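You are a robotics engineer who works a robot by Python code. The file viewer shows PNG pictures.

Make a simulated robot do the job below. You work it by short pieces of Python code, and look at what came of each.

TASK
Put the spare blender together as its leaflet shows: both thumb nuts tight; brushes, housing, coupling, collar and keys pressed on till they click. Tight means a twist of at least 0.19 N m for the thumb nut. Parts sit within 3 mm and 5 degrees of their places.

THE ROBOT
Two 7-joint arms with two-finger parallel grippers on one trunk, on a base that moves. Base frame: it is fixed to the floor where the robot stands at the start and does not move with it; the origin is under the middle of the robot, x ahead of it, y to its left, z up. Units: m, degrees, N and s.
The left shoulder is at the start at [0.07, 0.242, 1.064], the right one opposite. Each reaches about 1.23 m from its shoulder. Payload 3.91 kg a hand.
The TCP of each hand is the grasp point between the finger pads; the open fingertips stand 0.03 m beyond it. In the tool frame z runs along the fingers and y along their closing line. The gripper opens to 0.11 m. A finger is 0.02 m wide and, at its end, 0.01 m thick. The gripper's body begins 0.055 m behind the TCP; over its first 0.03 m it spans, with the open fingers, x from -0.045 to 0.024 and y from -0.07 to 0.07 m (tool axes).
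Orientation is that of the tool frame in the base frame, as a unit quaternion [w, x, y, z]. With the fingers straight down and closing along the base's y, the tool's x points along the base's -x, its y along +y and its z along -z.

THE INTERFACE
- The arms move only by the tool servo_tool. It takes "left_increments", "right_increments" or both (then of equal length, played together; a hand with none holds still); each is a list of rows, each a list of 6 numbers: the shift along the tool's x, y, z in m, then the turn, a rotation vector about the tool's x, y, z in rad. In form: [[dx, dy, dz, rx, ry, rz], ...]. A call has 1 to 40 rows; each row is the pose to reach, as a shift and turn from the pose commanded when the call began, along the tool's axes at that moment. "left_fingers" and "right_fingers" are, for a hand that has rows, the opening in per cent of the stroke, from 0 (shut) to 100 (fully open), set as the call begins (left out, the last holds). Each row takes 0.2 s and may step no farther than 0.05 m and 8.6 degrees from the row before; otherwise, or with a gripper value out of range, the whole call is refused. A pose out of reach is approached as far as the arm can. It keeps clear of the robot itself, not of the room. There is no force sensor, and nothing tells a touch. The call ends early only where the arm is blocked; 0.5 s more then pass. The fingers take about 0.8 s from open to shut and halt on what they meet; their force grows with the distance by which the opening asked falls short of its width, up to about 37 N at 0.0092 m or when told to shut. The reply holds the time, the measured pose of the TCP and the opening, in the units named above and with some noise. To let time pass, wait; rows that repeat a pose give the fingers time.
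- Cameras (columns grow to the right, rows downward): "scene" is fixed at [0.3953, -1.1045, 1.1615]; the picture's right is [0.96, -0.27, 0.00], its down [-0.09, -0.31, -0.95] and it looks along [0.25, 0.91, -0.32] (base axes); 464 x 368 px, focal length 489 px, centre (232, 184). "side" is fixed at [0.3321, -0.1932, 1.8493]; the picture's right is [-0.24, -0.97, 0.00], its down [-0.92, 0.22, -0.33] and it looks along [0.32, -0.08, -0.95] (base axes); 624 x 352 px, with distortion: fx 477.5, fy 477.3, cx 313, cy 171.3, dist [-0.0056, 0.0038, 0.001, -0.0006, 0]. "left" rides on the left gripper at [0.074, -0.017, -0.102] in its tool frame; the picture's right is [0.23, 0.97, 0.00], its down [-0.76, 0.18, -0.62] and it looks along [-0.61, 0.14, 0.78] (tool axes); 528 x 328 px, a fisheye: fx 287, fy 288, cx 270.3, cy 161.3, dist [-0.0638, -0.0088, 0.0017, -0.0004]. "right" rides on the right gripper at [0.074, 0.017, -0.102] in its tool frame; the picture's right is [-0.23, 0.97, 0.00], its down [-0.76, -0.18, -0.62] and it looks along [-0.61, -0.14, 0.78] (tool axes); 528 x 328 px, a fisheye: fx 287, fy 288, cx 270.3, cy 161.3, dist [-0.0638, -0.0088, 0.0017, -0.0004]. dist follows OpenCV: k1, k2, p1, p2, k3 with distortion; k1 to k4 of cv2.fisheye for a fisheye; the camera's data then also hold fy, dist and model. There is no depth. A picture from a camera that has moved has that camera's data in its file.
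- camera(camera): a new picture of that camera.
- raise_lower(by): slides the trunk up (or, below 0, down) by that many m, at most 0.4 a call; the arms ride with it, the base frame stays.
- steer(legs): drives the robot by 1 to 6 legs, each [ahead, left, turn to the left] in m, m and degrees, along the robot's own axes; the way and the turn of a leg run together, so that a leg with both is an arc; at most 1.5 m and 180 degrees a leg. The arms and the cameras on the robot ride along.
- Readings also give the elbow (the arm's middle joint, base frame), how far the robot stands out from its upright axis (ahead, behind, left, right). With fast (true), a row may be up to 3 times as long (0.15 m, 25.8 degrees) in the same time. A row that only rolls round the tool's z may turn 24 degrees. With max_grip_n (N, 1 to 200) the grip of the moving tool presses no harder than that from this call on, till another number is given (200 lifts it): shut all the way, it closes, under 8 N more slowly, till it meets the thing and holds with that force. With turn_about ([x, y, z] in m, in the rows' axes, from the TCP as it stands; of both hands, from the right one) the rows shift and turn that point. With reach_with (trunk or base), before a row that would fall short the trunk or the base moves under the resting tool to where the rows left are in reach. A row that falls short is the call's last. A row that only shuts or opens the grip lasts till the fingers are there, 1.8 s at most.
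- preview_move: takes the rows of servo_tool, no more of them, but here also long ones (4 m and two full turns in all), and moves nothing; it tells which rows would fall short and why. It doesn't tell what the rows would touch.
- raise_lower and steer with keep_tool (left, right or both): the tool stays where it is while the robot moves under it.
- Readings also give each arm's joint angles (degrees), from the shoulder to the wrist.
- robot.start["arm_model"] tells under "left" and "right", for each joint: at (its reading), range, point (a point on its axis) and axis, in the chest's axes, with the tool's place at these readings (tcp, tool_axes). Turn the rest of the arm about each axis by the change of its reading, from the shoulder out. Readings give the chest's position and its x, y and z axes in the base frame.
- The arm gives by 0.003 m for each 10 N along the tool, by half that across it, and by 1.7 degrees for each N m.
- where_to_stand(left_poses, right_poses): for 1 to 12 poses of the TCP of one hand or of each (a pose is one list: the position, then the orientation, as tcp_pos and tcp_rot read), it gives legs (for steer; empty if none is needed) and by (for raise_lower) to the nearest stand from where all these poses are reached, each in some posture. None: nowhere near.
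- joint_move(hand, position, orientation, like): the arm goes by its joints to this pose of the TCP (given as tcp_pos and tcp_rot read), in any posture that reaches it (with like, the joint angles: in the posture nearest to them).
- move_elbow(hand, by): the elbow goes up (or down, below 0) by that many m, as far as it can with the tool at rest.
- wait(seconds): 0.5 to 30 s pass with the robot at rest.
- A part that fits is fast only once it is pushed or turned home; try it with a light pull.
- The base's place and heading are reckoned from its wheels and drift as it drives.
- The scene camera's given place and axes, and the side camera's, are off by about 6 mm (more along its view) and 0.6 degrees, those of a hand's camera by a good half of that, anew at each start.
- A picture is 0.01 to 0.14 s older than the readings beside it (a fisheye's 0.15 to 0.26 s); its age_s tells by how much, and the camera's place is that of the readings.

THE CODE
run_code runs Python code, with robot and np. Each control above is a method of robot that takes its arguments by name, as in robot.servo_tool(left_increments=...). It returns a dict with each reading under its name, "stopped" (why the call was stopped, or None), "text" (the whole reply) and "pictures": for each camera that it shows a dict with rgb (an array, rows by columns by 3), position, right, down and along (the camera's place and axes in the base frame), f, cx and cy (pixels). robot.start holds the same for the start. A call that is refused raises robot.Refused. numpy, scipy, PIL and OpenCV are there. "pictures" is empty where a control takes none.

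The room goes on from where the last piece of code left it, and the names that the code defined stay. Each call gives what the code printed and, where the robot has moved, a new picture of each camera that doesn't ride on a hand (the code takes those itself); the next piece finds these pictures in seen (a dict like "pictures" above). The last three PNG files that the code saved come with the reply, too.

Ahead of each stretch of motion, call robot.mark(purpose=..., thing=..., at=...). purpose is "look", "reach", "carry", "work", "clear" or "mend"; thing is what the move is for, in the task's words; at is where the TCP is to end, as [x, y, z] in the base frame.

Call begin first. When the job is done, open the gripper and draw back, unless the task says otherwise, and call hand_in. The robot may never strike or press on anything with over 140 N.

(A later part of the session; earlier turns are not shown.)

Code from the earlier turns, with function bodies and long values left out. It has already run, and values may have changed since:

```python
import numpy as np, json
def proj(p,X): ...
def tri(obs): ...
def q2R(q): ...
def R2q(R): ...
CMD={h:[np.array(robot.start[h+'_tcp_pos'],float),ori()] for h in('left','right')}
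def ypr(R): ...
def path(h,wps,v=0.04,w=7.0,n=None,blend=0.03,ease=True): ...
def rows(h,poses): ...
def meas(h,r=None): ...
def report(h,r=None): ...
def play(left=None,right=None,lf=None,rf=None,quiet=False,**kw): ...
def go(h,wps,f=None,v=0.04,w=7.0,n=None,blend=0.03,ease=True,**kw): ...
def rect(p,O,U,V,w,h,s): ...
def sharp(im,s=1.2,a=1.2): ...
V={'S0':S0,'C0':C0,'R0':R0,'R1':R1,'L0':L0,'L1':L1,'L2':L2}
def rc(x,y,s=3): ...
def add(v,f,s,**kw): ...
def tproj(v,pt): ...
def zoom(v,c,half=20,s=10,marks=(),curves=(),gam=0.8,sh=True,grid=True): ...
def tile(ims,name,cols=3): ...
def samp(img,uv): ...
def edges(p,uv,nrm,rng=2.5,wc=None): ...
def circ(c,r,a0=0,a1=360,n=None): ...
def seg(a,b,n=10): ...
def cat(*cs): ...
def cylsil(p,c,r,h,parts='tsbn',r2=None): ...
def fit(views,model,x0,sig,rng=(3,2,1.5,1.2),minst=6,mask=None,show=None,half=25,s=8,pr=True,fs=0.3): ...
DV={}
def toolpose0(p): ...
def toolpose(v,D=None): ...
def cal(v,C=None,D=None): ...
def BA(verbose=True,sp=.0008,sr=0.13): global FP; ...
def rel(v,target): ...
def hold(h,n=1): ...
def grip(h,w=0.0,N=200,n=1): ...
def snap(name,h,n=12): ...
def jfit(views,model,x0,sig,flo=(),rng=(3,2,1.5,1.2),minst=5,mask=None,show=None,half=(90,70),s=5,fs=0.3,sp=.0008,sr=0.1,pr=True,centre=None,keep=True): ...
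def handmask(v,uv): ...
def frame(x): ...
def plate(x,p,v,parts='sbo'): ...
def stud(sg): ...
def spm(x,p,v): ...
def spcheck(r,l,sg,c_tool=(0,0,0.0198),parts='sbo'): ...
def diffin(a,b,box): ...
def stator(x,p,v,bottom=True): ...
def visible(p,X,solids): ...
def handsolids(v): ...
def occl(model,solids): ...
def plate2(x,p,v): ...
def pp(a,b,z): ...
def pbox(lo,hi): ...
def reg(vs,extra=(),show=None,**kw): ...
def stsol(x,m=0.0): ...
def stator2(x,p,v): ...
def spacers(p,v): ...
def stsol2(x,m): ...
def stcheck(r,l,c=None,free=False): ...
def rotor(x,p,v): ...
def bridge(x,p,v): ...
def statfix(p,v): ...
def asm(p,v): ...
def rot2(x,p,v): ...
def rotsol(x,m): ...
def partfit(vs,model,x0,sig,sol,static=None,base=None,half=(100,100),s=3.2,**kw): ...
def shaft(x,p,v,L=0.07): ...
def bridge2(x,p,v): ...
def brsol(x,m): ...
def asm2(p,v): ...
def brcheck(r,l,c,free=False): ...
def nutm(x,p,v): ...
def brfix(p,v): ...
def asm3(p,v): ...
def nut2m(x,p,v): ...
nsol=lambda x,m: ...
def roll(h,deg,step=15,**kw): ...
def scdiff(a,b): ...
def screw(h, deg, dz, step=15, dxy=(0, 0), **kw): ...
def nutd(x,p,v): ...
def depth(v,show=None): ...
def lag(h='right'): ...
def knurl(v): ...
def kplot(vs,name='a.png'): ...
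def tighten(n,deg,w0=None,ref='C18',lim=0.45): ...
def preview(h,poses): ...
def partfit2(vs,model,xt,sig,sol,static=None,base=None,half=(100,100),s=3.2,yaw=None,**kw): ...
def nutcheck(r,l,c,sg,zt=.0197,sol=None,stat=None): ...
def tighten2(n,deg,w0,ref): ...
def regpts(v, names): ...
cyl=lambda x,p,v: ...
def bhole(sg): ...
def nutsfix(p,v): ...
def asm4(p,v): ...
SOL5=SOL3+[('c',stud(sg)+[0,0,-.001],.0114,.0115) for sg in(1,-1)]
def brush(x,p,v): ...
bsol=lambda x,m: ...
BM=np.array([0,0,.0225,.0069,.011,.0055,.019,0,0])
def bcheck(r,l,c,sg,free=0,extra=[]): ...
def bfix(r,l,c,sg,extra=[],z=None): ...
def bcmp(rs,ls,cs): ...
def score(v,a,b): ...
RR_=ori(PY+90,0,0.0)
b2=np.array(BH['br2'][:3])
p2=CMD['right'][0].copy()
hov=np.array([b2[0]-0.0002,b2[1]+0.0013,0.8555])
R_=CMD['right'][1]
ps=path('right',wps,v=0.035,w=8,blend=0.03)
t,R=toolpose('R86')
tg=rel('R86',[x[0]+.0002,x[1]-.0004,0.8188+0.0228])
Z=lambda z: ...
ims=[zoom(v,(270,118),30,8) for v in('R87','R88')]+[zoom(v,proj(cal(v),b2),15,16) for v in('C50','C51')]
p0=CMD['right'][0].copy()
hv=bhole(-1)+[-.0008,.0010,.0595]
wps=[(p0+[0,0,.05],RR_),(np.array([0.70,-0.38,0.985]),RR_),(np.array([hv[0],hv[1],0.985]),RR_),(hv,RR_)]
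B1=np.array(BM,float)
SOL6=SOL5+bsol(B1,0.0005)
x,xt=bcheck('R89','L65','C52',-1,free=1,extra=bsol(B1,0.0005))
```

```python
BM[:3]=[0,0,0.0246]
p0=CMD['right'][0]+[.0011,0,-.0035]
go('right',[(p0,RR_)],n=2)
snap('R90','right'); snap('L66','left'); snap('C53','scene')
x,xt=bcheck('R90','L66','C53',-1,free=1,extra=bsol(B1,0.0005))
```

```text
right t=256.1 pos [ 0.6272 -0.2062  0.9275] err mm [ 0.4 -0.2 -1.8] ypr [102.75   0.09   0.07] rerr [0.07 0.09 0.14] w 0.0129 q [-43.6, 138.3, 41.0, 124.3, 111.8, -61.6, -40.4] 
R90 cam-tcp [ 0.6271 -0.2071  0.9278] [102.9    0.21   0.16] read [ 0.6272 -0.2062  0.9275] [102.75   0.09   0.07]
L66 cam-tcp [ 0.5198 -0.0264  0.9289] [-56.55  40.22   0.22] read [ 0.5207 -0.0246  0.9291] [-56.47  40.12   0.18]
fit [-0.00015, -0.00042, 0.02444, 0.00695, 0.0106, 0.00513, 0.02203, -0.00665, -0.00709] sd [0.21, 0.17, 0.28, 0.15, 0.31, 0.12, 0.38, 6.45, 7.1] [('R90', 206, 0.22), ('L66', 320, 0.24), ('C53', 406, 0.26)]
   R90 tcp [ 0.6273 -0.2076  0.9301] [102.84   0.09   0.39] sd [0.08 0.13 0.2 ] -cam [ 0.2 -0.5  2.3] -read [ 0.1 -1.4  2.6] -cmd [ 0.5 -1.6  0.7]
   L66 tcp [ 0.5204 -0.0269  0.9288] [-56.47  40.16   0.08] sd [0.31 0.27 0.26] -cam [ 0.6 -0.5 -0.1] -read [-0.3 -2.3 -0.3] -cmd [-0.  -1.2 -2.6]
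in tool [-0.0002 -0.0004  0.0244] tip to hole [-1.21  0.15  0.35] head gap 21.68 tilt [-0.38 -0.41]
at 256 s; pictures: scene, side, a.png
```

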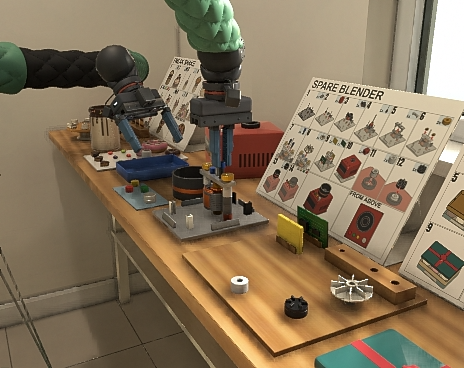

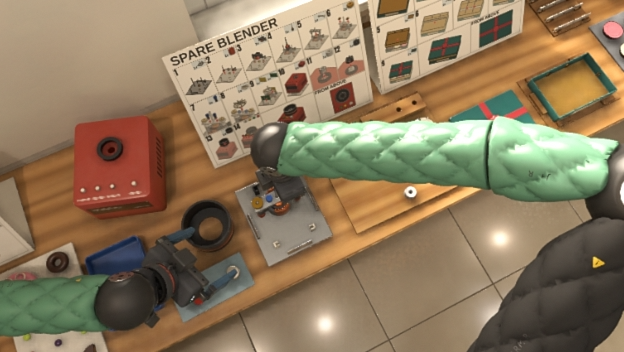

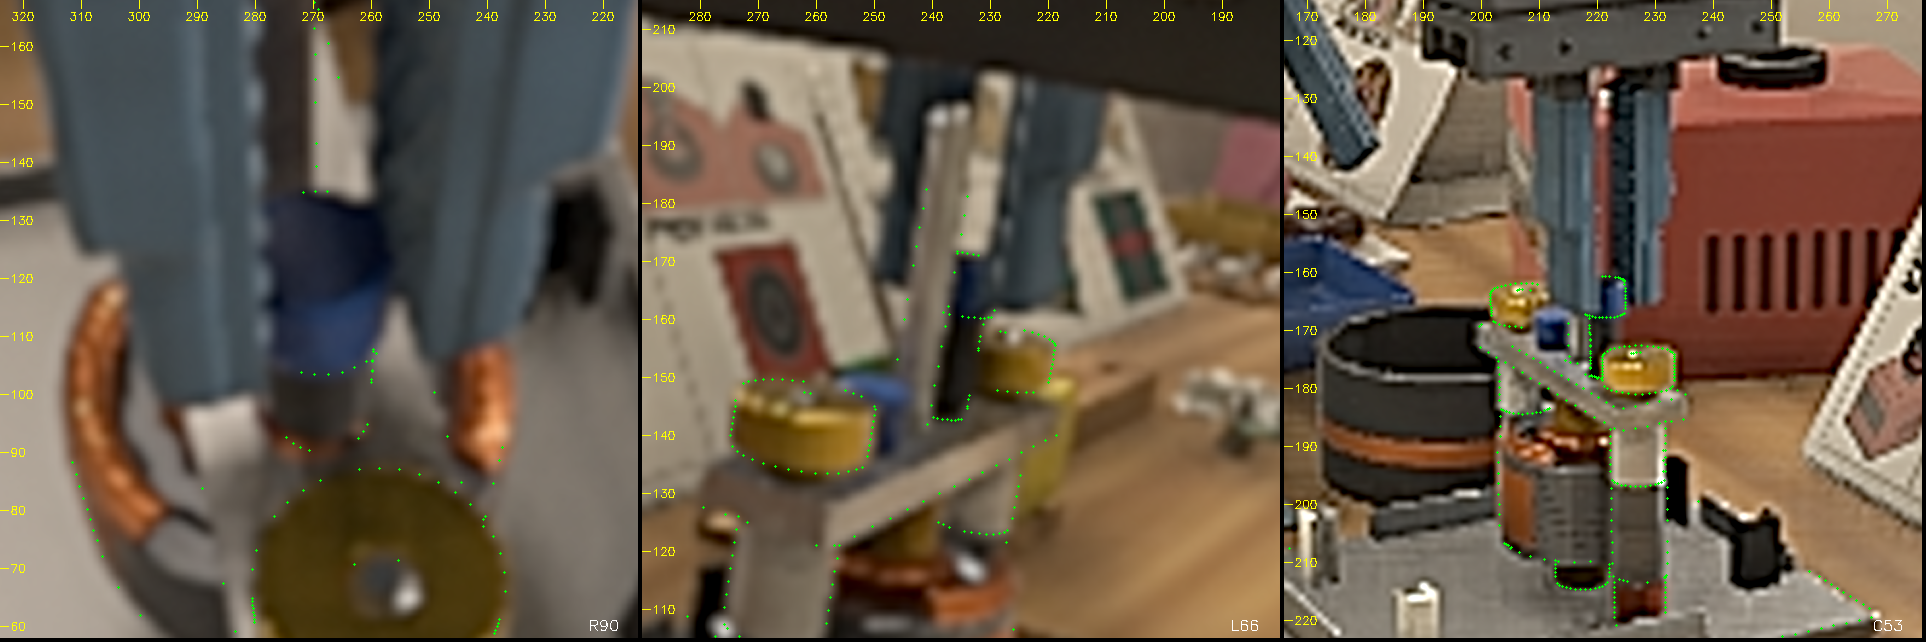

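```python
p2=CMD['right'][0]+[-.0005,0,0]; Z=lambda z:(np.array([p2[0],p2[1],z]),RR_)
robot.mark(purpose='work',thing='brush',at=Z(.902)[0].tolist())
play(right=[Z(.9275),Z(.924),Z(.920)])
if meas('right')[0][2]-.920<.002:
    play(right=[Z(.915),Z(.911),Z(.908),Z(.905),Z(.902),Z(.902),Z(.9055),Z(.9083)])
    snap('R91','right')
    play(right=[Z(.9083),Z(.909),Z(.9105),Z(.912),Z(.9135),Z(.9145)],max_grip_n=1)
snap('R92','right'); snap('L67','left'); snap('C54','scene')
bfix('R92','L67','C54',-1,z=BM[4]+.0004,extra=bsol(B1,0.0005))
tile([zoom(v,(270,115),30,8) for v in('R90','R91','R92') if v in V],'b.png',3)
```

```text
right t=257.0 pos [ 0.6266 -0.2064  0.9198] err mm [ 0.3 -0.4 -0.2] ypr [102.75   0.09   0.07] rerr [0.07 0.09 0.14] w 0.0129 q [-44.2, 138.4, 40.5, 124.5, 110.9, -60.8, -40.0] 
right t=258.8 pos [ 0.6268 -0.2052  0.9079] err mm [ 0.5  0.8 -0.4] ypr [102.75   0.02   0.16] rerr [-0.02  0.16  0.14] w 0.0129 q [-45.1, 138.7, 40.1, 124.5, 110.0, -59.8, -39.6] 
R91 cam-tcp [ 0.6268 -0.2075  0.9071] [102.79   0.3    0.06] read [ 0.6268 -0.2052  0.9079] [102.75   0.02   0.16]
right t=260.9 pos [ 0.6267 -0.206   0.9122] err mm [ 0.4 -0.  -2.3] ypr [102.82   0.18   0.14] rerr [0.14 0.18 0.21] w 0.0139 q [-44.6, 138.5, 40.2, 124.5, 110.5, -60.2, -39.8] 
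R92 cam-tcp [ 0.625  -0.2074  0.9136] [102.81   0.24   0.18] read [ 0.6267 -0.206   0.9122] [102.82   0.18   0.14]
L67 cam-tcp [ 0.5198 -0.0263  0.9288] [-56.56  40.22   0.21] read [ 0.5207 -0.0246  0.9291] [-56.47  40.12   0.18]
fit [0.62716, -0.20644, 0.8867, 0.00704, 0.01118, 0.00533, 0.01876, 0.0, 0.0] sd [0.29, 0.22, 0.26] [('R92', 187, 0.19), ('L67', 288, 0.27), ('C54', 362, 0.29)]
   R92 tcp [ 0.6267 -0.2078  0.9148] [102.77   0.21   0.42] sd [0.08 0.12 0.2 ] -cam [ 1.7 -0.3  1.2] -read [-0.  -1.8  2.6] -cmd [ 0.4 -1.8  0.3]
   L67 tcp [ 0.52   -0.0268  0.9291] [-56.41  40.15   0.06] sd [0.32 0.28 0.26] -cam [ 0.2 -0.5  0.2] -read [-0.7 -2.2 -0. ] -cmd [-0.4 -1.1 -2.3]
head gap 2.17 xy [0.67 0.52]
at 261 s; pictures: scene, side, a.png, b.png
```

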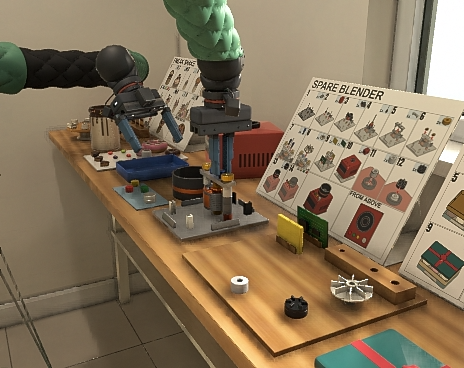

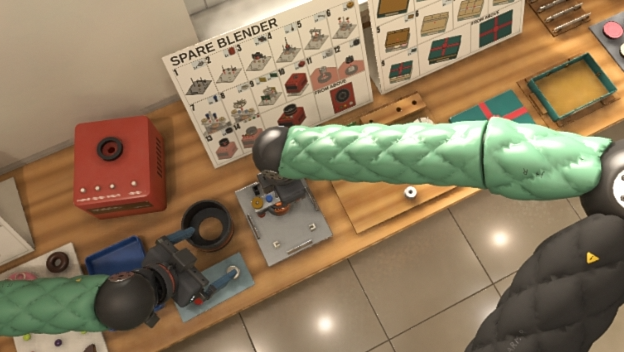

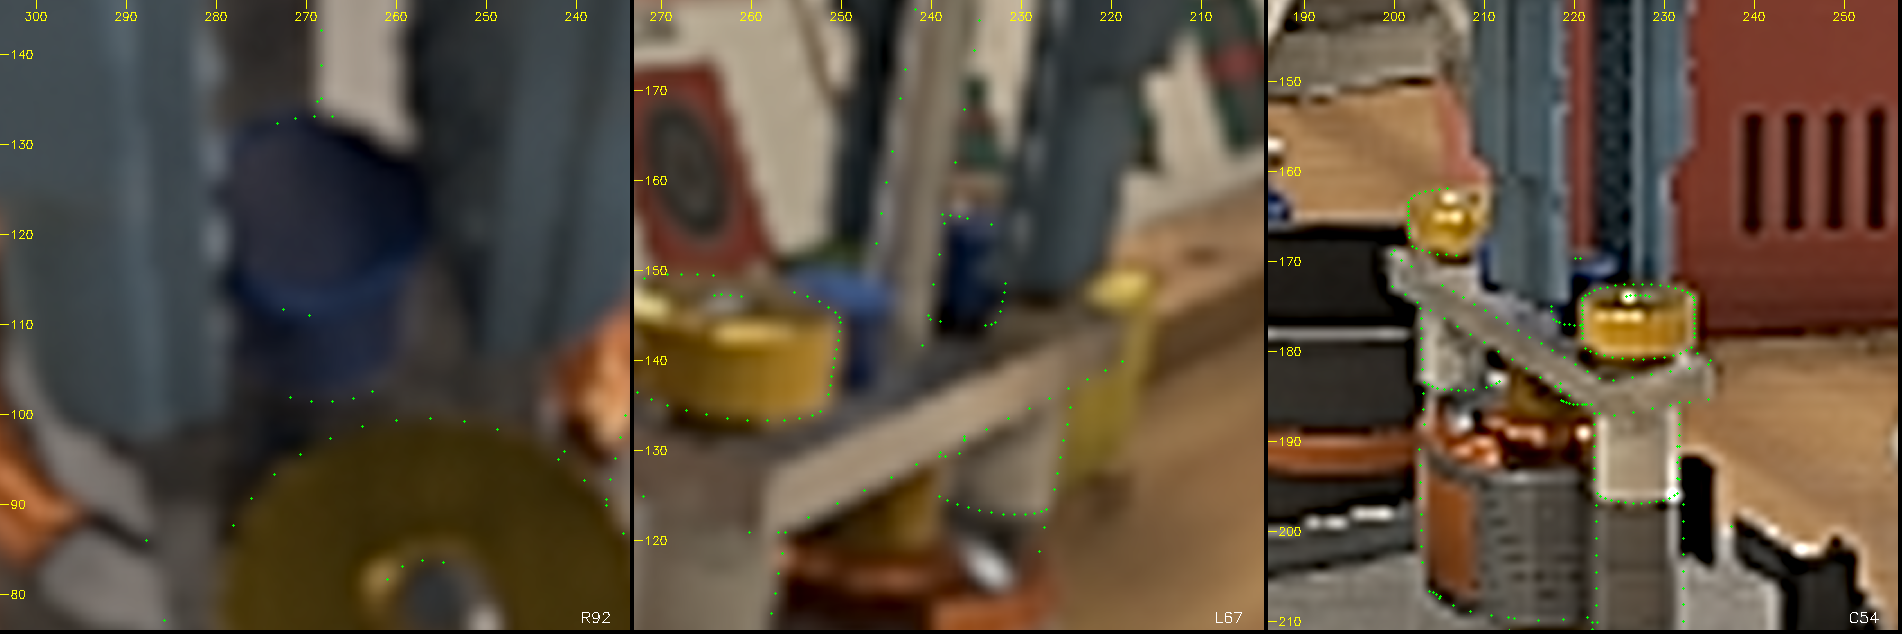

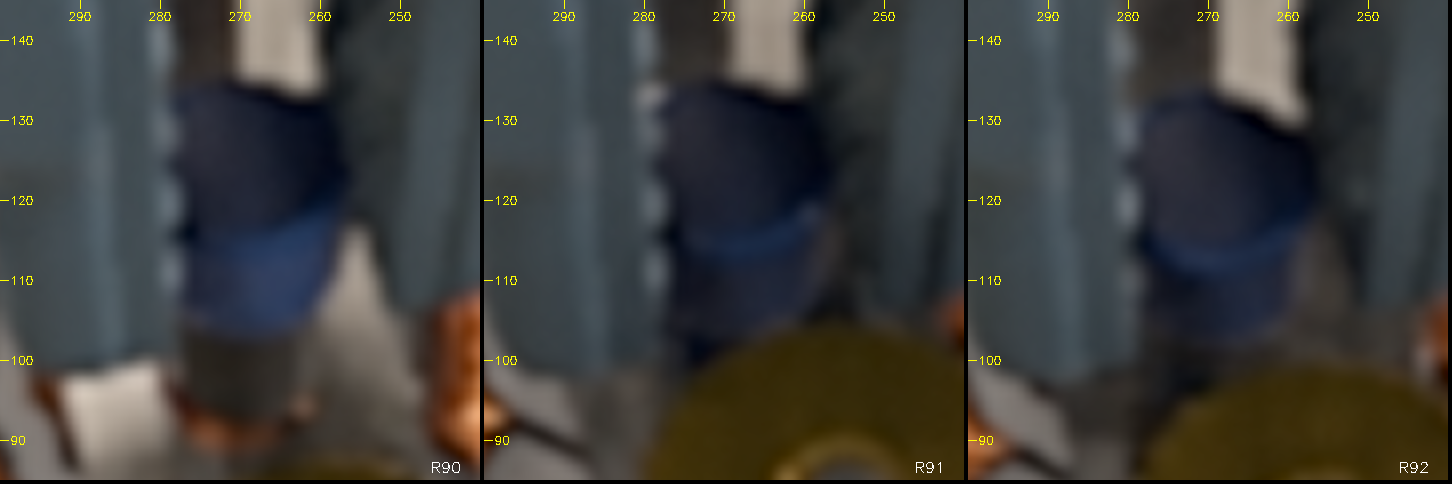

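```python
for v in ['R90','R91','R92']:
    hs=handsolids(v); DV.pop(v,None)
    m2=occl(lambda x,p,v:asm4(p,v),bsol(np.r_[bhole(-1)+[0,0,.02],BM[3:]],.003)+hs+SOL6)
    jfit([v],m2,[0.],[1.],flo=[v],mask=handmask,minst=4,rng=(4,3,2,1.5))
c=bhole(-1)+[0,0,.008]; ims=[]
def ov(v,g):
    xx=np.r_[bhole(-1)+[0,0,BM[4]+g],BM[3:]]; p=cal(v); return proj(p,cylsil(p,xx[:3],xx[3],xx[4],'tsbn')[0])
for v,hf in(('R91',22),('R92',22),('L67',14),('C54',10)):
    ims.append(zoom(v,proj(cal(v),c),hf,240/hf,curves=[ov(v,.0003)]))
for v,hf in(('R91',22),('R92',22),('L67',14),('C54',10)):
    ims.append(zoom(v,proj(cal(v),c),hf,240/hf,curves=[ov(v,.0033)]))
tile(ims,'a.png',4)
```

```text
fit [0.0] sd [1000.0] [('R90', 189, 0.25)]
   R90 tcp [ 0.6273 -0.2076  0.9301] [102.84   0.11   0.38] sd [0.09 0.13 0.22] -cam [ 0.2 -0.5  2.2] -read [ 0.1 -1.4  2.6] -cmd [ 0.5 -1.7  0.7]
fit [0.0] sd [1000.0] [('R91', 176, 0.23)]
   R91 tcp [ 0.6266 -0.2072  0.9085] [102.79   0.15   0.37] sd [0.08 0.11 0.2 ] -cam [-0.2  0.2  1.4] -read [-0.2 -2.   0.6] -cmd [ 0.3 -1.3  0.2]
fit [0.0] sd [1000.0] [('R92', 182, 0.22)]
   R92 tcp [ 0.6266 -0.2078  0.9148] [102.78   0.23   0.37] sd [0.09 0.12 0.2 ] -cam [ 1.6 -0.4  1.2] -read [-0.1 -1.8  2.6] -cmd [ 0.3 -1.8  0.3]
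at 261 s; pictures: a.png
```

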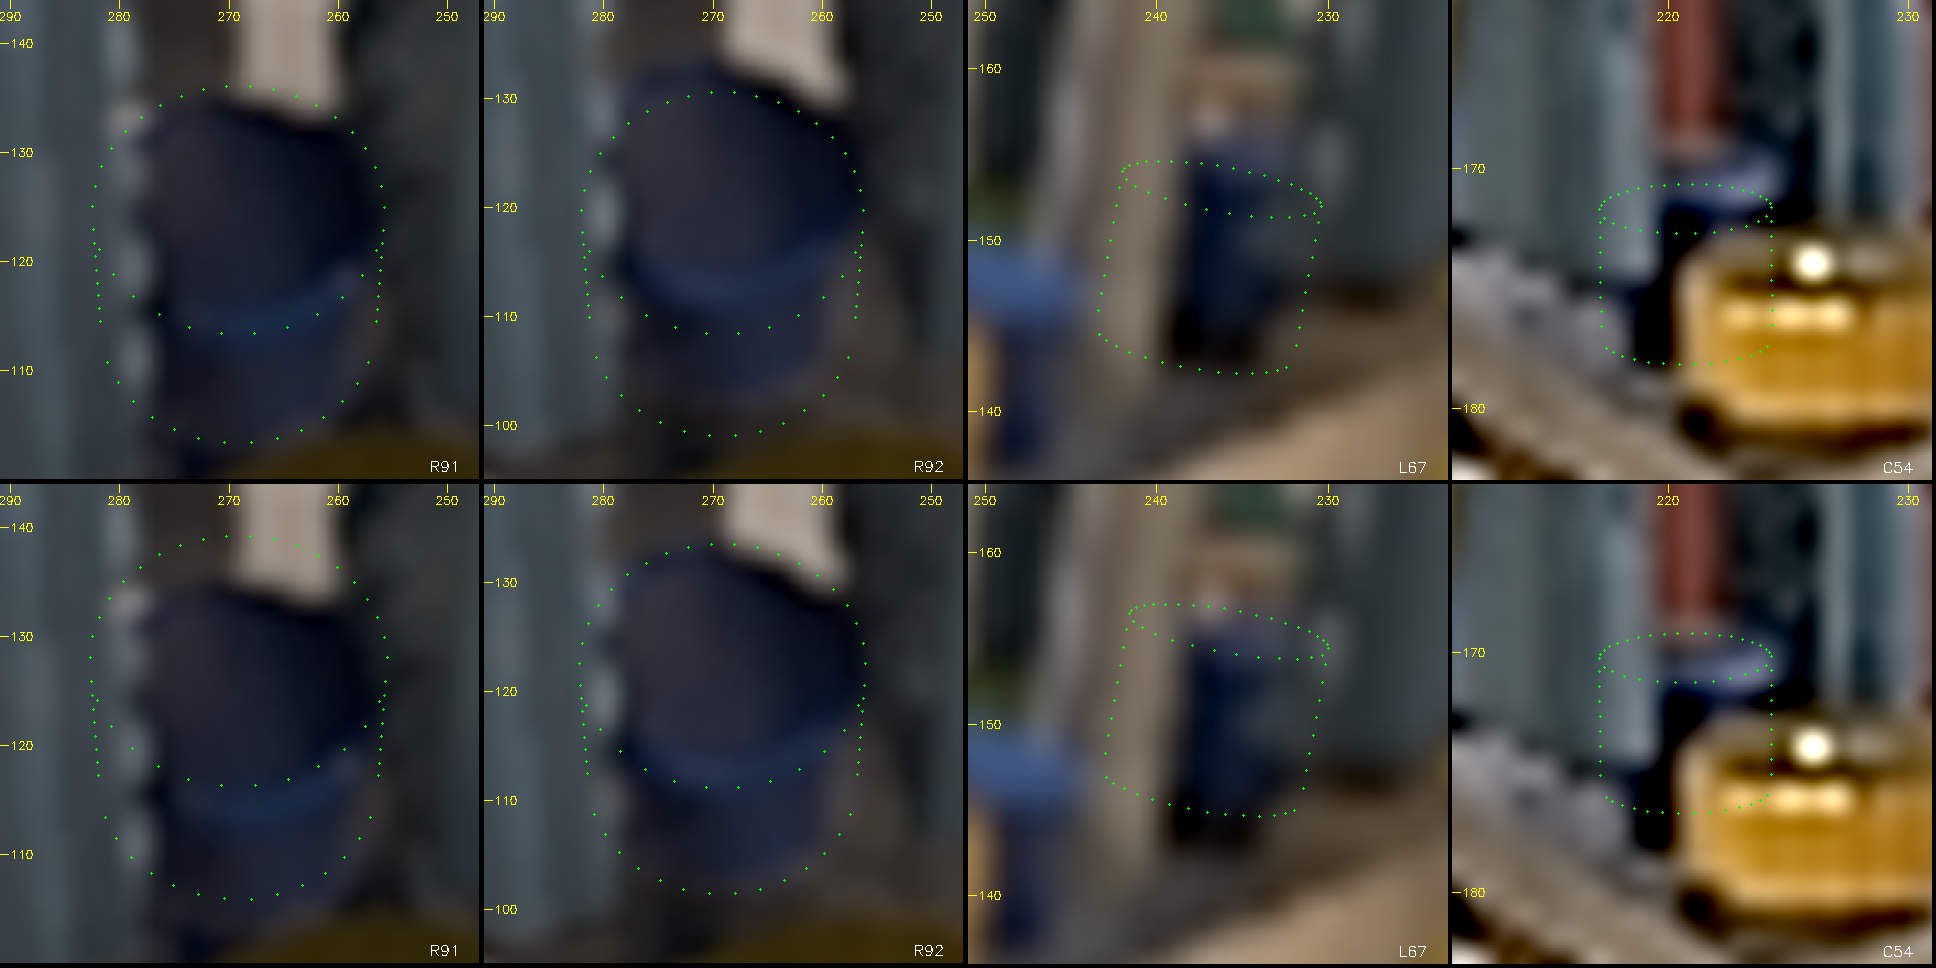

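```python
robot.mark(purpose='mend',thing='brush',at=Z(.907)[0].tolist())
play(right=[Z(.9125),Z(.910),Z(.908),Z(.907)])
snap('R93','right'); snap('L68','left'); snap('C55','scene')
def regR(v,sol,st=asm4):
    DV.pop(v,None); m2=occl(lambda x,p,v:st(p,v),sol+handsolids(v))
    jfit([v],m2,[0.],[1.],flo=[v],mask=handmask,minst=4,rng=(4,3,2,1.5))
BS2=bsol(np.r_[bhole(-1)+[0,0,.015],BM[3:]],.003)+SOL6
regR('R93',BS2); regR('L68',BS2+handsolids('R93'))
def bshow(r,l,cc):
    ims=[]
    for g in(.0,.003):
        for v,hf in((r,22),(l,14),(cc,10)): ims.append(zoom(v,proj(cal(v),c),hf,200/hf,curves=[ov(v,g)]))
    tile(ims,'a.png',3)
bshow('R93','L68','C55')
```

```text
right t=262.0 pos [ 0.6279 -0.2061  0.9073] err mm [ 1.6 -0.1  0.3] ypr [102.75   0.18   0.14] rerr [0.14 0.18 0.14] w 0.014 q [-45.1, 138.6, 40.0, 124.6, 109.9, -59.6, -39.5] 
R93 cam-tcp [ 0.6267 -0.2071  0.9074] [102.67   0.25   0.06] read [ 0.6279 -0.2061  0.9073] [102.75   0.18   0.14]
L68 cam-tcp [ 0.5198 -0.0262  0.9288] [-56.56  40.23   0.21] read [ 0.5207 -0.0245  0.929 ] [-56.47  40.12   0.18]
fit [0.0] sd [1000.0] [('R93', 183, 0.24)]
   R93 tcp [ 0.6266 -0.2075  0.9086] [102.72   0.22   0.24] sd [0.08 0.11 0.2 ] -cam [-0.  -0.4  1.2] -read [-1.3 -1.4  1.3] -cmd [ 0.4 -1.6  1.6]
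fit [0.0] sd [1000.0] [('L68', 275, 0.29)]
   L68 tcp [ 0.52   -0.0269  0.929 ] [-56.4   40.15   0.06] sd [0.33 0.28 0.26] -cam [ 0.2 -0.7  0.3] -read [-0.7 -2.4  0. ] -cmd [-0.4 -1.3 -2.4]
at 262 s; pictures: scene, side, a.png
```

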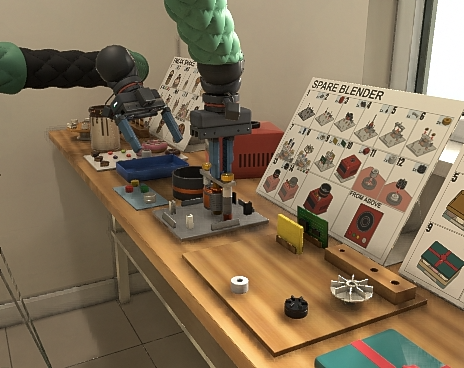

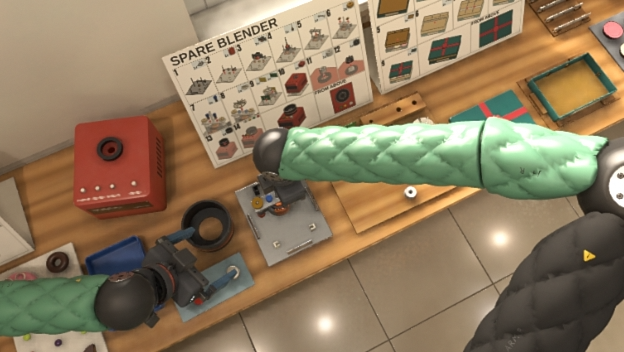

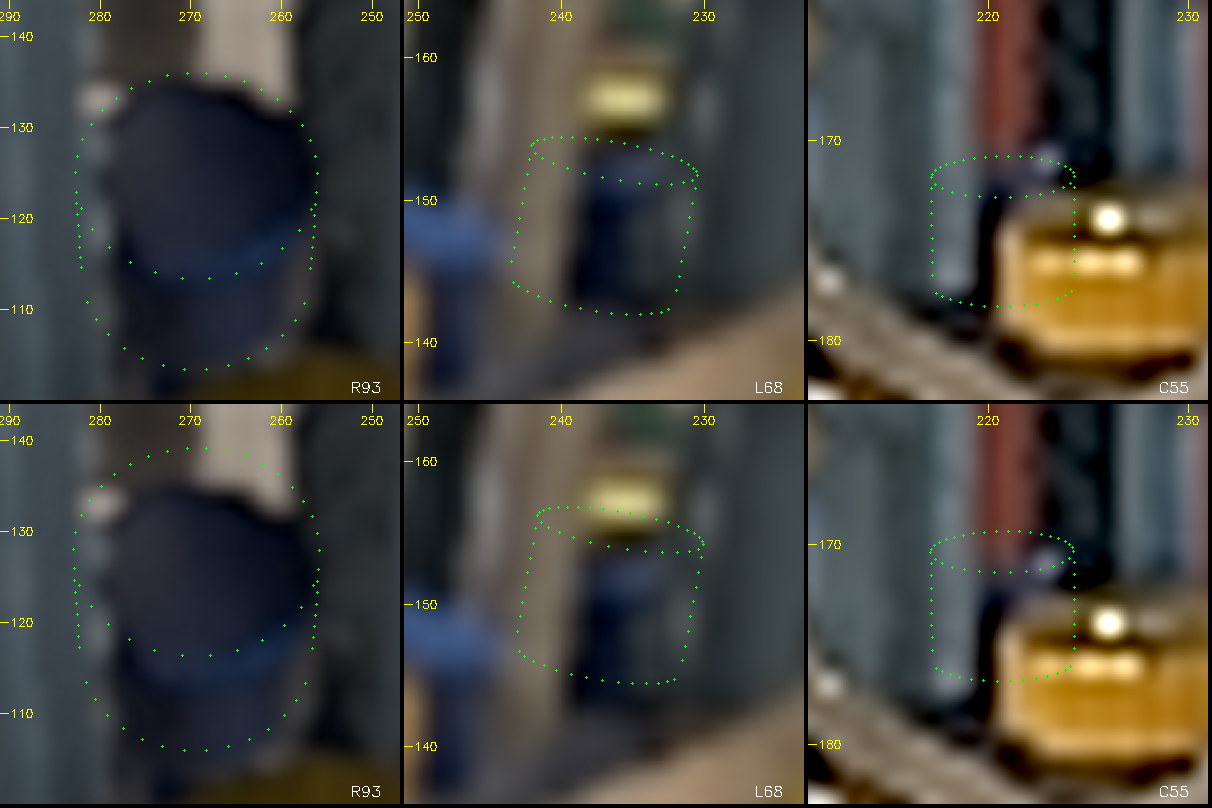

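```python
robot.mark(purpose='mend',thing='brush',at=Z(.9295)[0].tolist())
play(right=[Z(.9075),Z(.911),Z(.918),Z(.925),Z(.9295)],max_grip_n=15)
snap('R94','right'); snap('L69','left'); snap('C56','scene')
BM[:3]=[0,0,0.0242]
x,xt=bcheck('R94','L69','C56',-1,free=0,extra=bsol(B1,0.0005))
```

```text
right t=263.3 pos [ 0.6264 -0.2065  0.9281] err mm [ 0.1 -0.5 -1.4] ypr [102.75   0.25   0.05] rerr [0.23 0.11 0.14] w 0.0135 q [-43.4, 138.1, 40.8, 124.4, 111.9, -61.4, -40.5] 
R94 cam-tcp [ 0.6257 -0.2085  0.928 ] [102.78   0.32   0.03] read [ 0.6264 -0.2065  0.9281] [102.75   0.25   0.05]
L69 cam-tcp [ 0.5198 -0.0264  0.9289] [-56.56  40.22   0.22] read [ 0.5207 -0.0246  0.9292] [-56.47  40.12   0.18]
fit [-0.00119, 0.00039, 0.02378, 0.00704, 0.01118, 0.00533, 0.01876, 0.0, 0.0] sd [0.2, 0.18, 0.26] [('R94', 195, 0.23), ('L69', 313, 0.25), ('C56', 413, 0.31)]
   R94 tcp [ 0.6263 -0.2084  0.9292] [102.76   0.24   0.18] sd [0.1  0.14 0.21] -cam [0.5 0.1 1.2] -read [-0.1 -1.9  1.1] -cmd [-0.  -2.5 -0.3]
   L69 tcp [ 0.5201 -0.0268  0.929 ] [-56.39  40.16   0.04] sd [0.32 0.27 0.26] -cam [ 0.3 -0.4  0.1] -read [-0.6 -2.2 -0.2] -cmd [-0.3 -1.1 -2.4]
in tool [-0.0012  0.0004  0.0238] tip to hole [ 0.96  0.34 -2.1 ] head gap 20.86 tilt [0. 0.]
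at 263 s; pictures: scene, side, a.png
```

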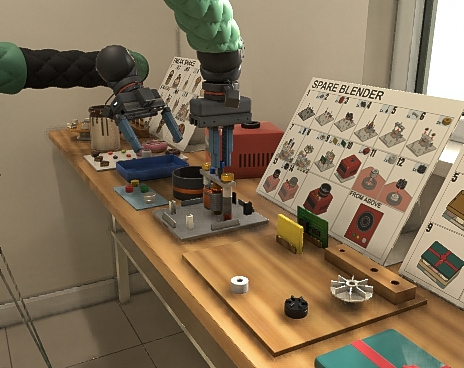

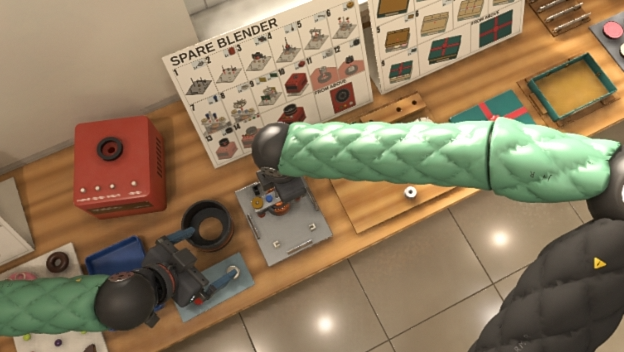

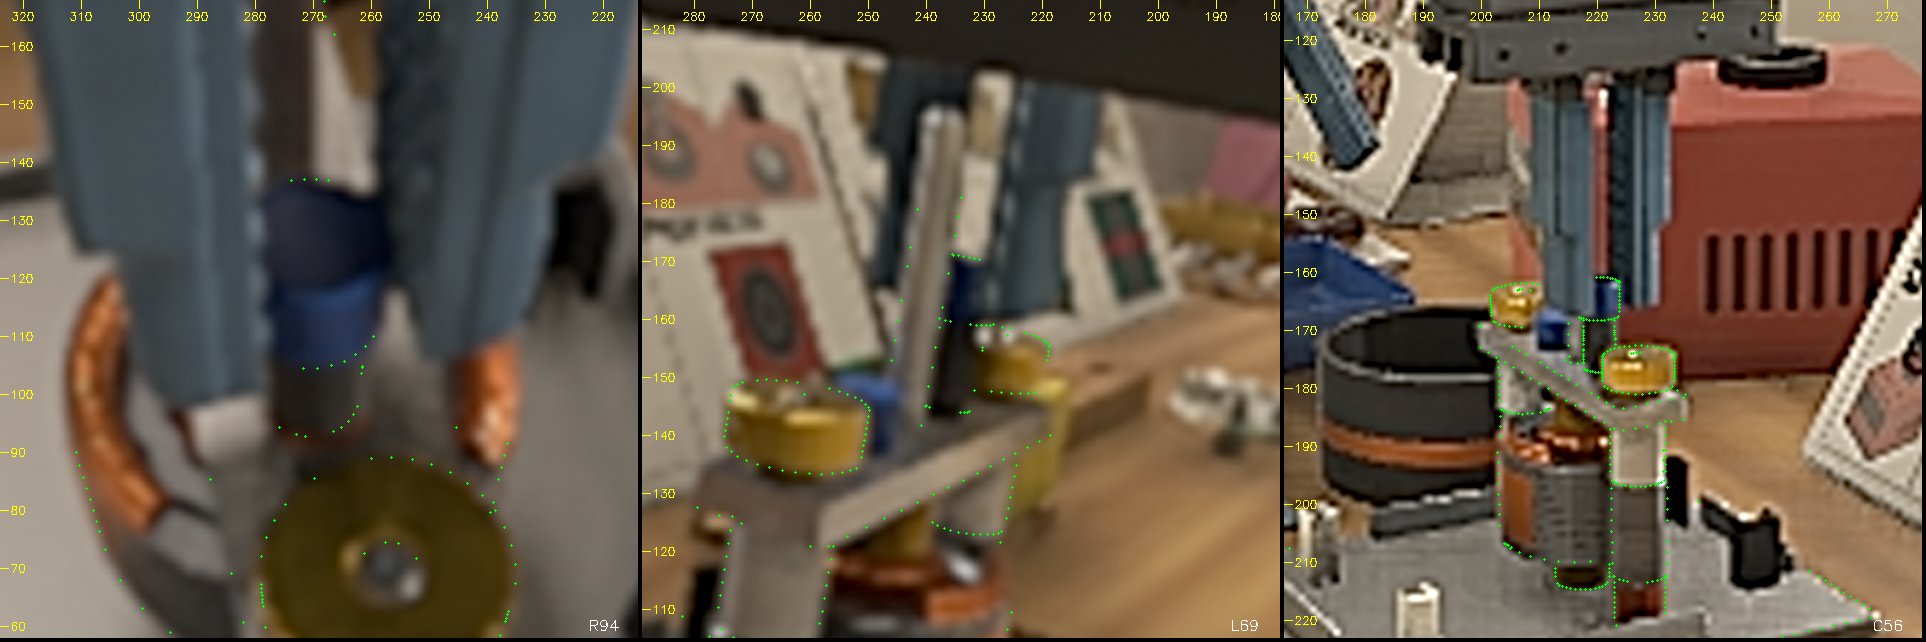

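```python
p2=CMD['right'][0]+[.0003,.0003,0]; Z=lambda z:(np.array([p2[0],p2[1],z]),RR_)
robot.mark(purpose='work',thing='brush',at=Z(.897)[0].tolist())
play(right=[Z(.927),Z(.923),Z(.919)])
if meas('right')[0][2]-.919<.002:
    play(right=[Z(.914),Z(.910),Z(.907),Z(.9055)])
    play(right=[Z(.9065),Z(.908),Z(.910),Z(.914),Z(.918)],rf=0.020)
    snap('R95','right'); snap('L70','left'); snap('C57','scene')
    regR('R95',BS2); regR('L70',BS2+handsolids('R95')); bshow('R95','L70','C57')
```

```text
right t=264.2 pos [ 0.6269 -0.2063  0.9171] err mm [ 0.3 -0.6 -1.9] ypr [102.75   0.27   0.21] rerr [0.21 0.27 0.14] w 0.0135 q [-44.3, 138.5, 40.4, 124.4, 111.1, -60.5, -40.2] 
right t=265.3 pos [ 0.6266 -0.2076  0.9055] err mm [ 0.  -1.9  0. ] ypr [102.75   0.11   0.23] rerr [0.05 0.25 0.14] w 0.0135 q [-45.1, 138.8, 39.9, 124.5, 110.0, -59.6, -39.5] 
right t=266.6 pos [ 0.6251 -0.2063  0.916 ] err mm [-1.5 -0.6 -2. ] ypr [102.66  -0.     0.  ] rerr [0.   0.   0.05] w 0.0207 q [-44.2, 138.7, 40.1, 124.6, 110.6, -60.2, -39.7] 
R95 cam-tcp [ 0.626  -0.2073  0.9153] [102.8   -0.09  -0.09] read [ 0.6251 -0.2063  0.916 ] [102.66  -0.     0.  ]
L70 cam-tcp [ 0.5198 -0.0263  0.929 ] [-56.56  40.23   0.22] read [ 0.5207 -0.0246  0.9292] [-56.59  40.1    0.06]
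fit [0.0] sd [1000.0] [('R95', 193, 0.22)]
   R95 tcp [ 0.6263 -0.2073  0.9165] [102.69  -0.     0.12] sd [0.09 0.12 0.21] -cam [ 0.3 -0.   1.1] -read [ 1.2 -1.   0.5] -cmd [-0.3 -1.6 -1.5]
fit [0.0] sd [1000.0] [('L70', 282, 0.28)]
   L70 tcp [ 0.5204 -0.0268  0.9289] [-56.45  40.15   0.02] sd [0.32 0.28 0.25] -cam [ 0.6 -0.6 -0. ] -read [-0.3 -2.2 -0.3] -cmd [-0.  -1.2 -2.5]
at 267 s; pictures: scene, side, a.png
```

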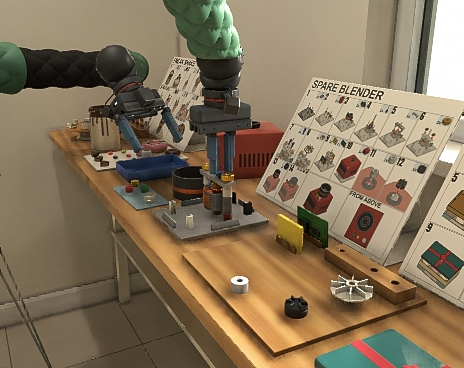

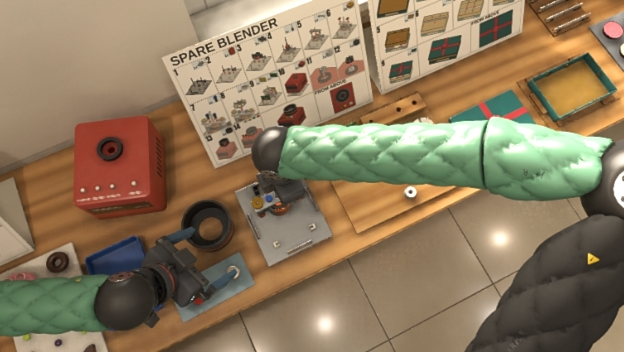

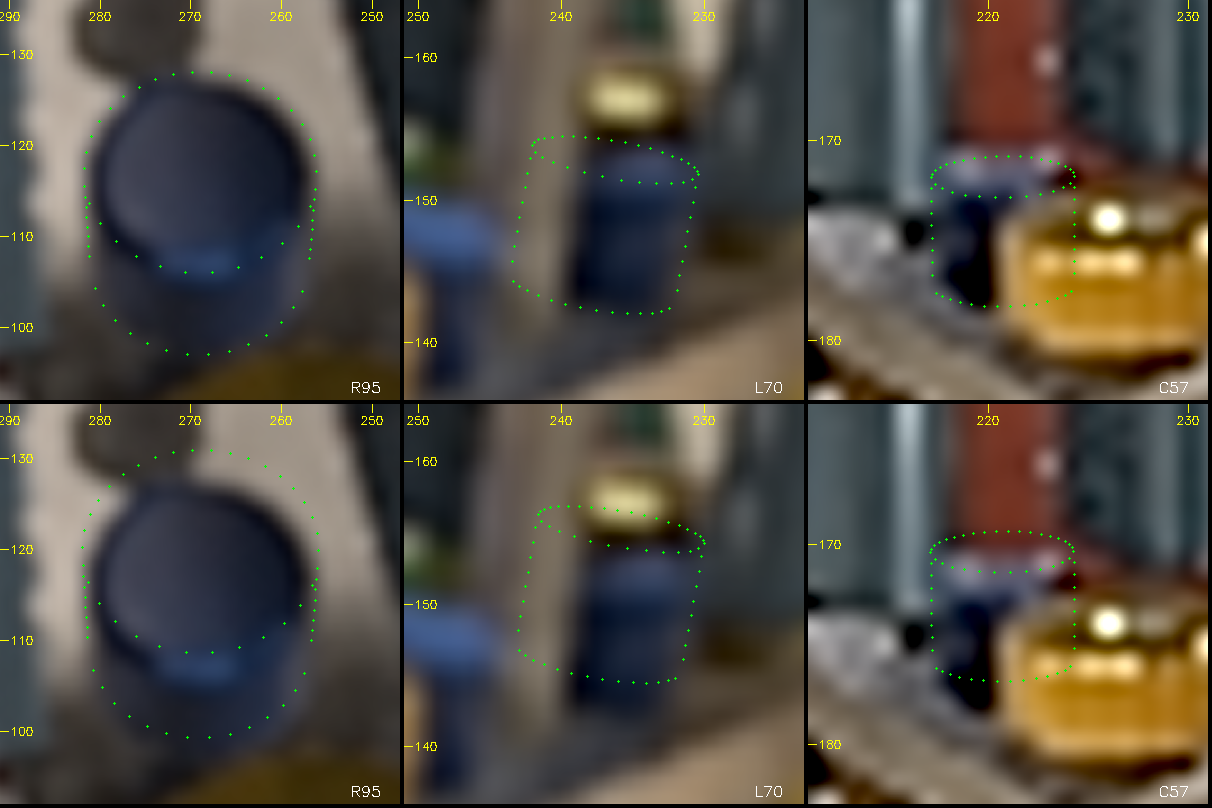

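```python
robot.mark(purpose='work',thing='brush',at=Z(.898)[0].tolist())
play(right=[Z(.9195),Z(.9195),Z(.9195),Z(.917),Z(.913),Z(.909),Z(.905),Z(.901),Z(.898)],rf=0.0,max_grip_n=200)
snap('R96','right'); snap('L71','left'); snap('C58','scene')
regR('R96',BS2); regR('L71',BS2+handsolids('R96')); bshow('R96','L71','C58')
```

```text
right t=268.6 pos [ 0.6253 -0.2065  0.9157] err mm [-1.3 -0.8 17.7] ypr [102.91  -0.36  -0.29] rerr [-0.29 -0.36  0.3 ] w 0.0001 q [-44.6, 138.9, 40.0, 124.2, 110.3, -60.0, -39.8] 
R96 cam-tcp [ 0.6257 -0.2074  0.9162] [102.84  -0.23  -0.33] read [ 0.6253 -0.2065  0.9157] [102.91  -0.36  -0.29]
L71 cam-tcp [ 0.5167 -0.0257  0.9307] [-56.66  40.21   0.22] read [ 0.5191 -0.0251  0.9295] [-56.49  40.21   0.08]
fit [0.0] sd [1000.0] [('R96', 183, 0.19)]
   R96 tcp [ 0.6265 -0.2077  0.917 ] [102.82  -0.23  -0.09] sd [0.08 0.11 0.19] -cam [ 0.8 -0.2  0.8] -read [ 1.2 -1.2  1.3] -cmd [-0.1 -2.  19. ]
fit [0.0] sd [1000.0] [('L71', 293, 0.34)]
   L71 tcp [ 0.5188 -0.0263  0.9295] [-56.6   40.22   0.18] sd [0.32 0.28 0.27] -cam [ 2.2 -0.6 -1.2] -read [-0.3 -1.2  0. ] -cmd [-1.6 -0.7 -1.9]
at 269 s; pictures: scene, side, a.png
```

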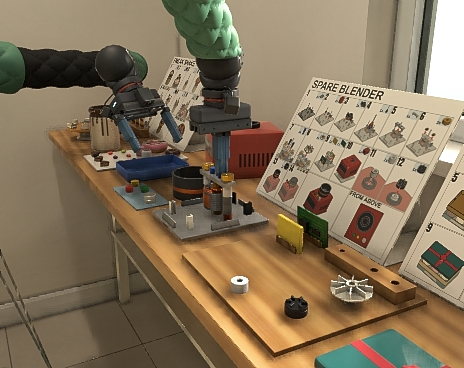

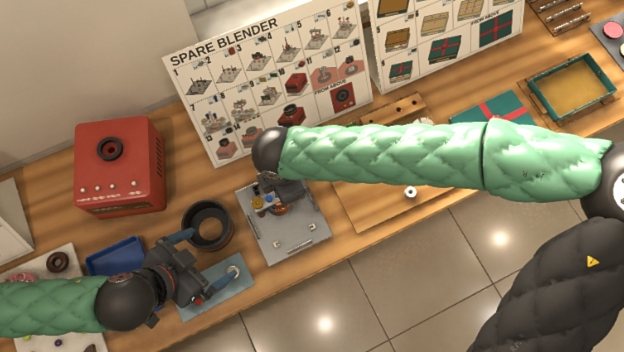

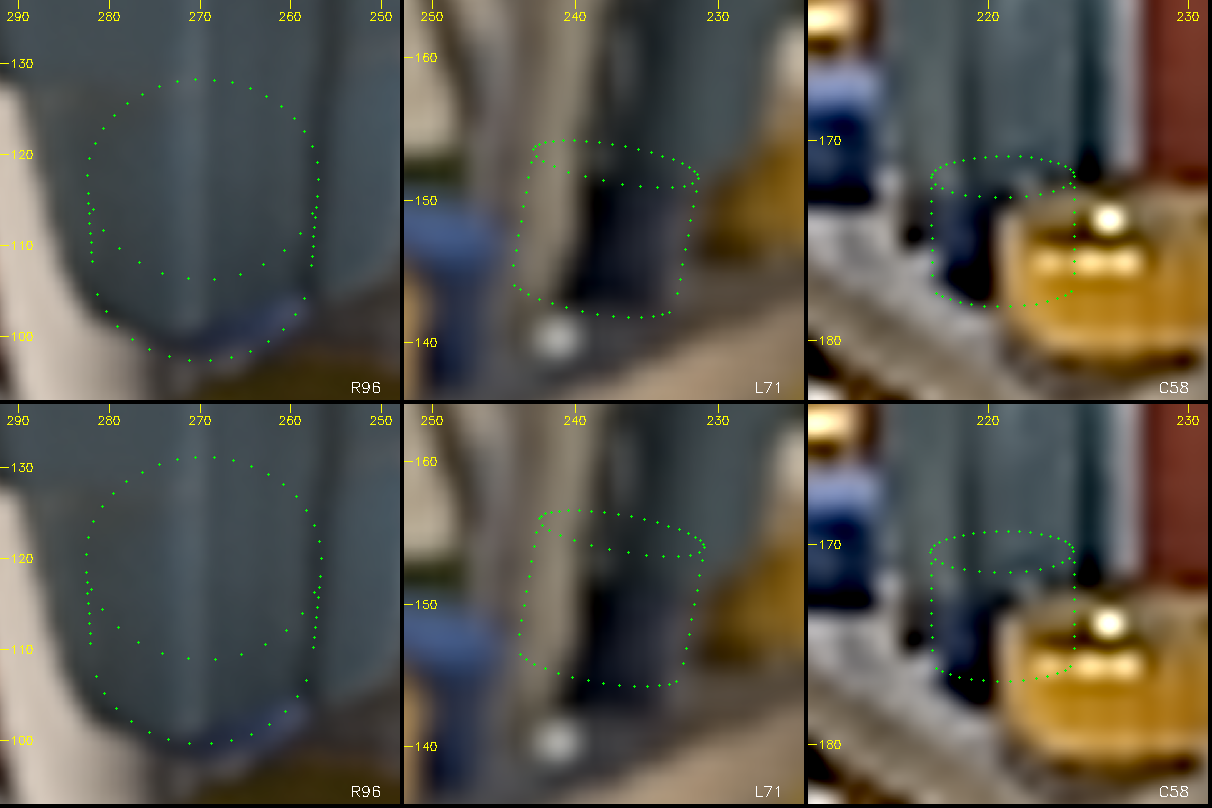

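```python
robot.mark(purpose='work',thing='brush',at=Z(.913)[0].tolist())
play(right=[Z(.905),Z(.913),Z(.9195)])
play(right=[Z(.9195),Z(.9195),Z(.918),Z(.913),Z(.909),Z(.9072)],rf=0.021)
grip('right',0.0,4)
snap('R97','right')
play(right=[Z(.9085),Z(.910),Z(.9115),Z(.913)])
snap('R98','right'); snap('L72','left'); snap('C59','scene')
regR('R97',BS2); regR('R98',BS2); regR('L72',BS2+handsolids('R98')); bshow('R98','L72','C59')
tile([zoom(v,(270,115),30,8) for v in('R97','R98') if v in V],'b.png',3)
```

```text
right t=269.7 pos [ 0.6284 -0.2059  0.9178] err mm [ 1.8 -0.2 -1.7] ypr [102.75  -0.     0.  ] rerr [0.   0.   0.14] w 0.0001 q [-44.5, 138.3, 40.7, 124.5, 110.5, -60.9, -39.7] 
right t=271.8 pos [ 0.6279 -0.205   0.9055] err mm [ 1.3  0.7 -1.7] ypr [102.66  -0.     0.  ] rerr [0.   0.   0.05] w 0.0213 q [-45.5, 138.7, 40.3, 124.6, 109.4, -59.8, -39.1] 
right t=273.1 pos [ 0.6273 -0.2066  0.9056] err mm [ 0.7 -0.9 -1.6] ypr [102.75  -0.02  -0.16] rerr [ 0.02 -0.16  0.14] w 0.0134 q [-45.3, 138.6, 40.2, 124.7, 109.2, -59.7, -39.0] 
R97 cam-tcp [ 0.6271 -0.2067  0.9057] [102.79   0.03  -0.28] read [ 0.6273 -0.2066  0.9056] [102.75  -0.02  -0.16]
right t=274.2 pos [ 0.6282 -0.2067  0.9114] err mm [ 1.6 -1.  -1.6] ypr [102.75  -0.02  -0.16] rerr [ 0.02 -0.16  0.14] w 0.0135 q [-44.9, 138.5, 40.4, 124.6, 109.7, -60.1, -39.3] 
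R98 cam-tcp [ 0.6262 -0.2077  0.9114] [102.81  -0.04  -0.21] read [ 0.6282 -0.2067  0.9114] [102.75  -0.02  -0.16]
L72 cam-tcp [ 0.5197 -0.0272  0.9306] [-56.61  40.19   0.14] read [ 0.5189 -0.025   0.9303] [-56.47  40.12   0.18]
fit [0.0] sd [1000.0] [('R97', 173, 0.24)]
   R97 tcp [ 0.627  -0.2077  0.9074] [102.78   0.01   0.05] sd [0.08 0.11 0.2 ] -cam [-0.1 -1.   1.6] -read [-0.3 -1.1  1.8] -cmd [ 0.4 -2.   0.2]
fit [0.0] sd [1000.0] [('R98', 188, 0.23)]
   R98 tcp [ 0.6272 -0.2076  0.9116] [102.74  -0.03  -0.01] sd [0.09 0.12 0.2 ] -cam [0.9 0.1 0.2] -read [-1.  -0.9  0.2] -cmd [ 0.6 -1.9 -1.4]
fit [0.0] sd [1000.0] [('L72', 281, 0.28)]
   L72 tcp [ 0.52   -0.0268  0.9293] [-56.42  40.11   0.08] sd [0.32 0.28 0.26] -cam [ 0.2  0.4 -1.3] -read [ 1.1 -1.8 -1. ] -cmd [-0.5 -1.2 -2.1]
at 274 s; pictures: scene, side, a.png, b.png
```

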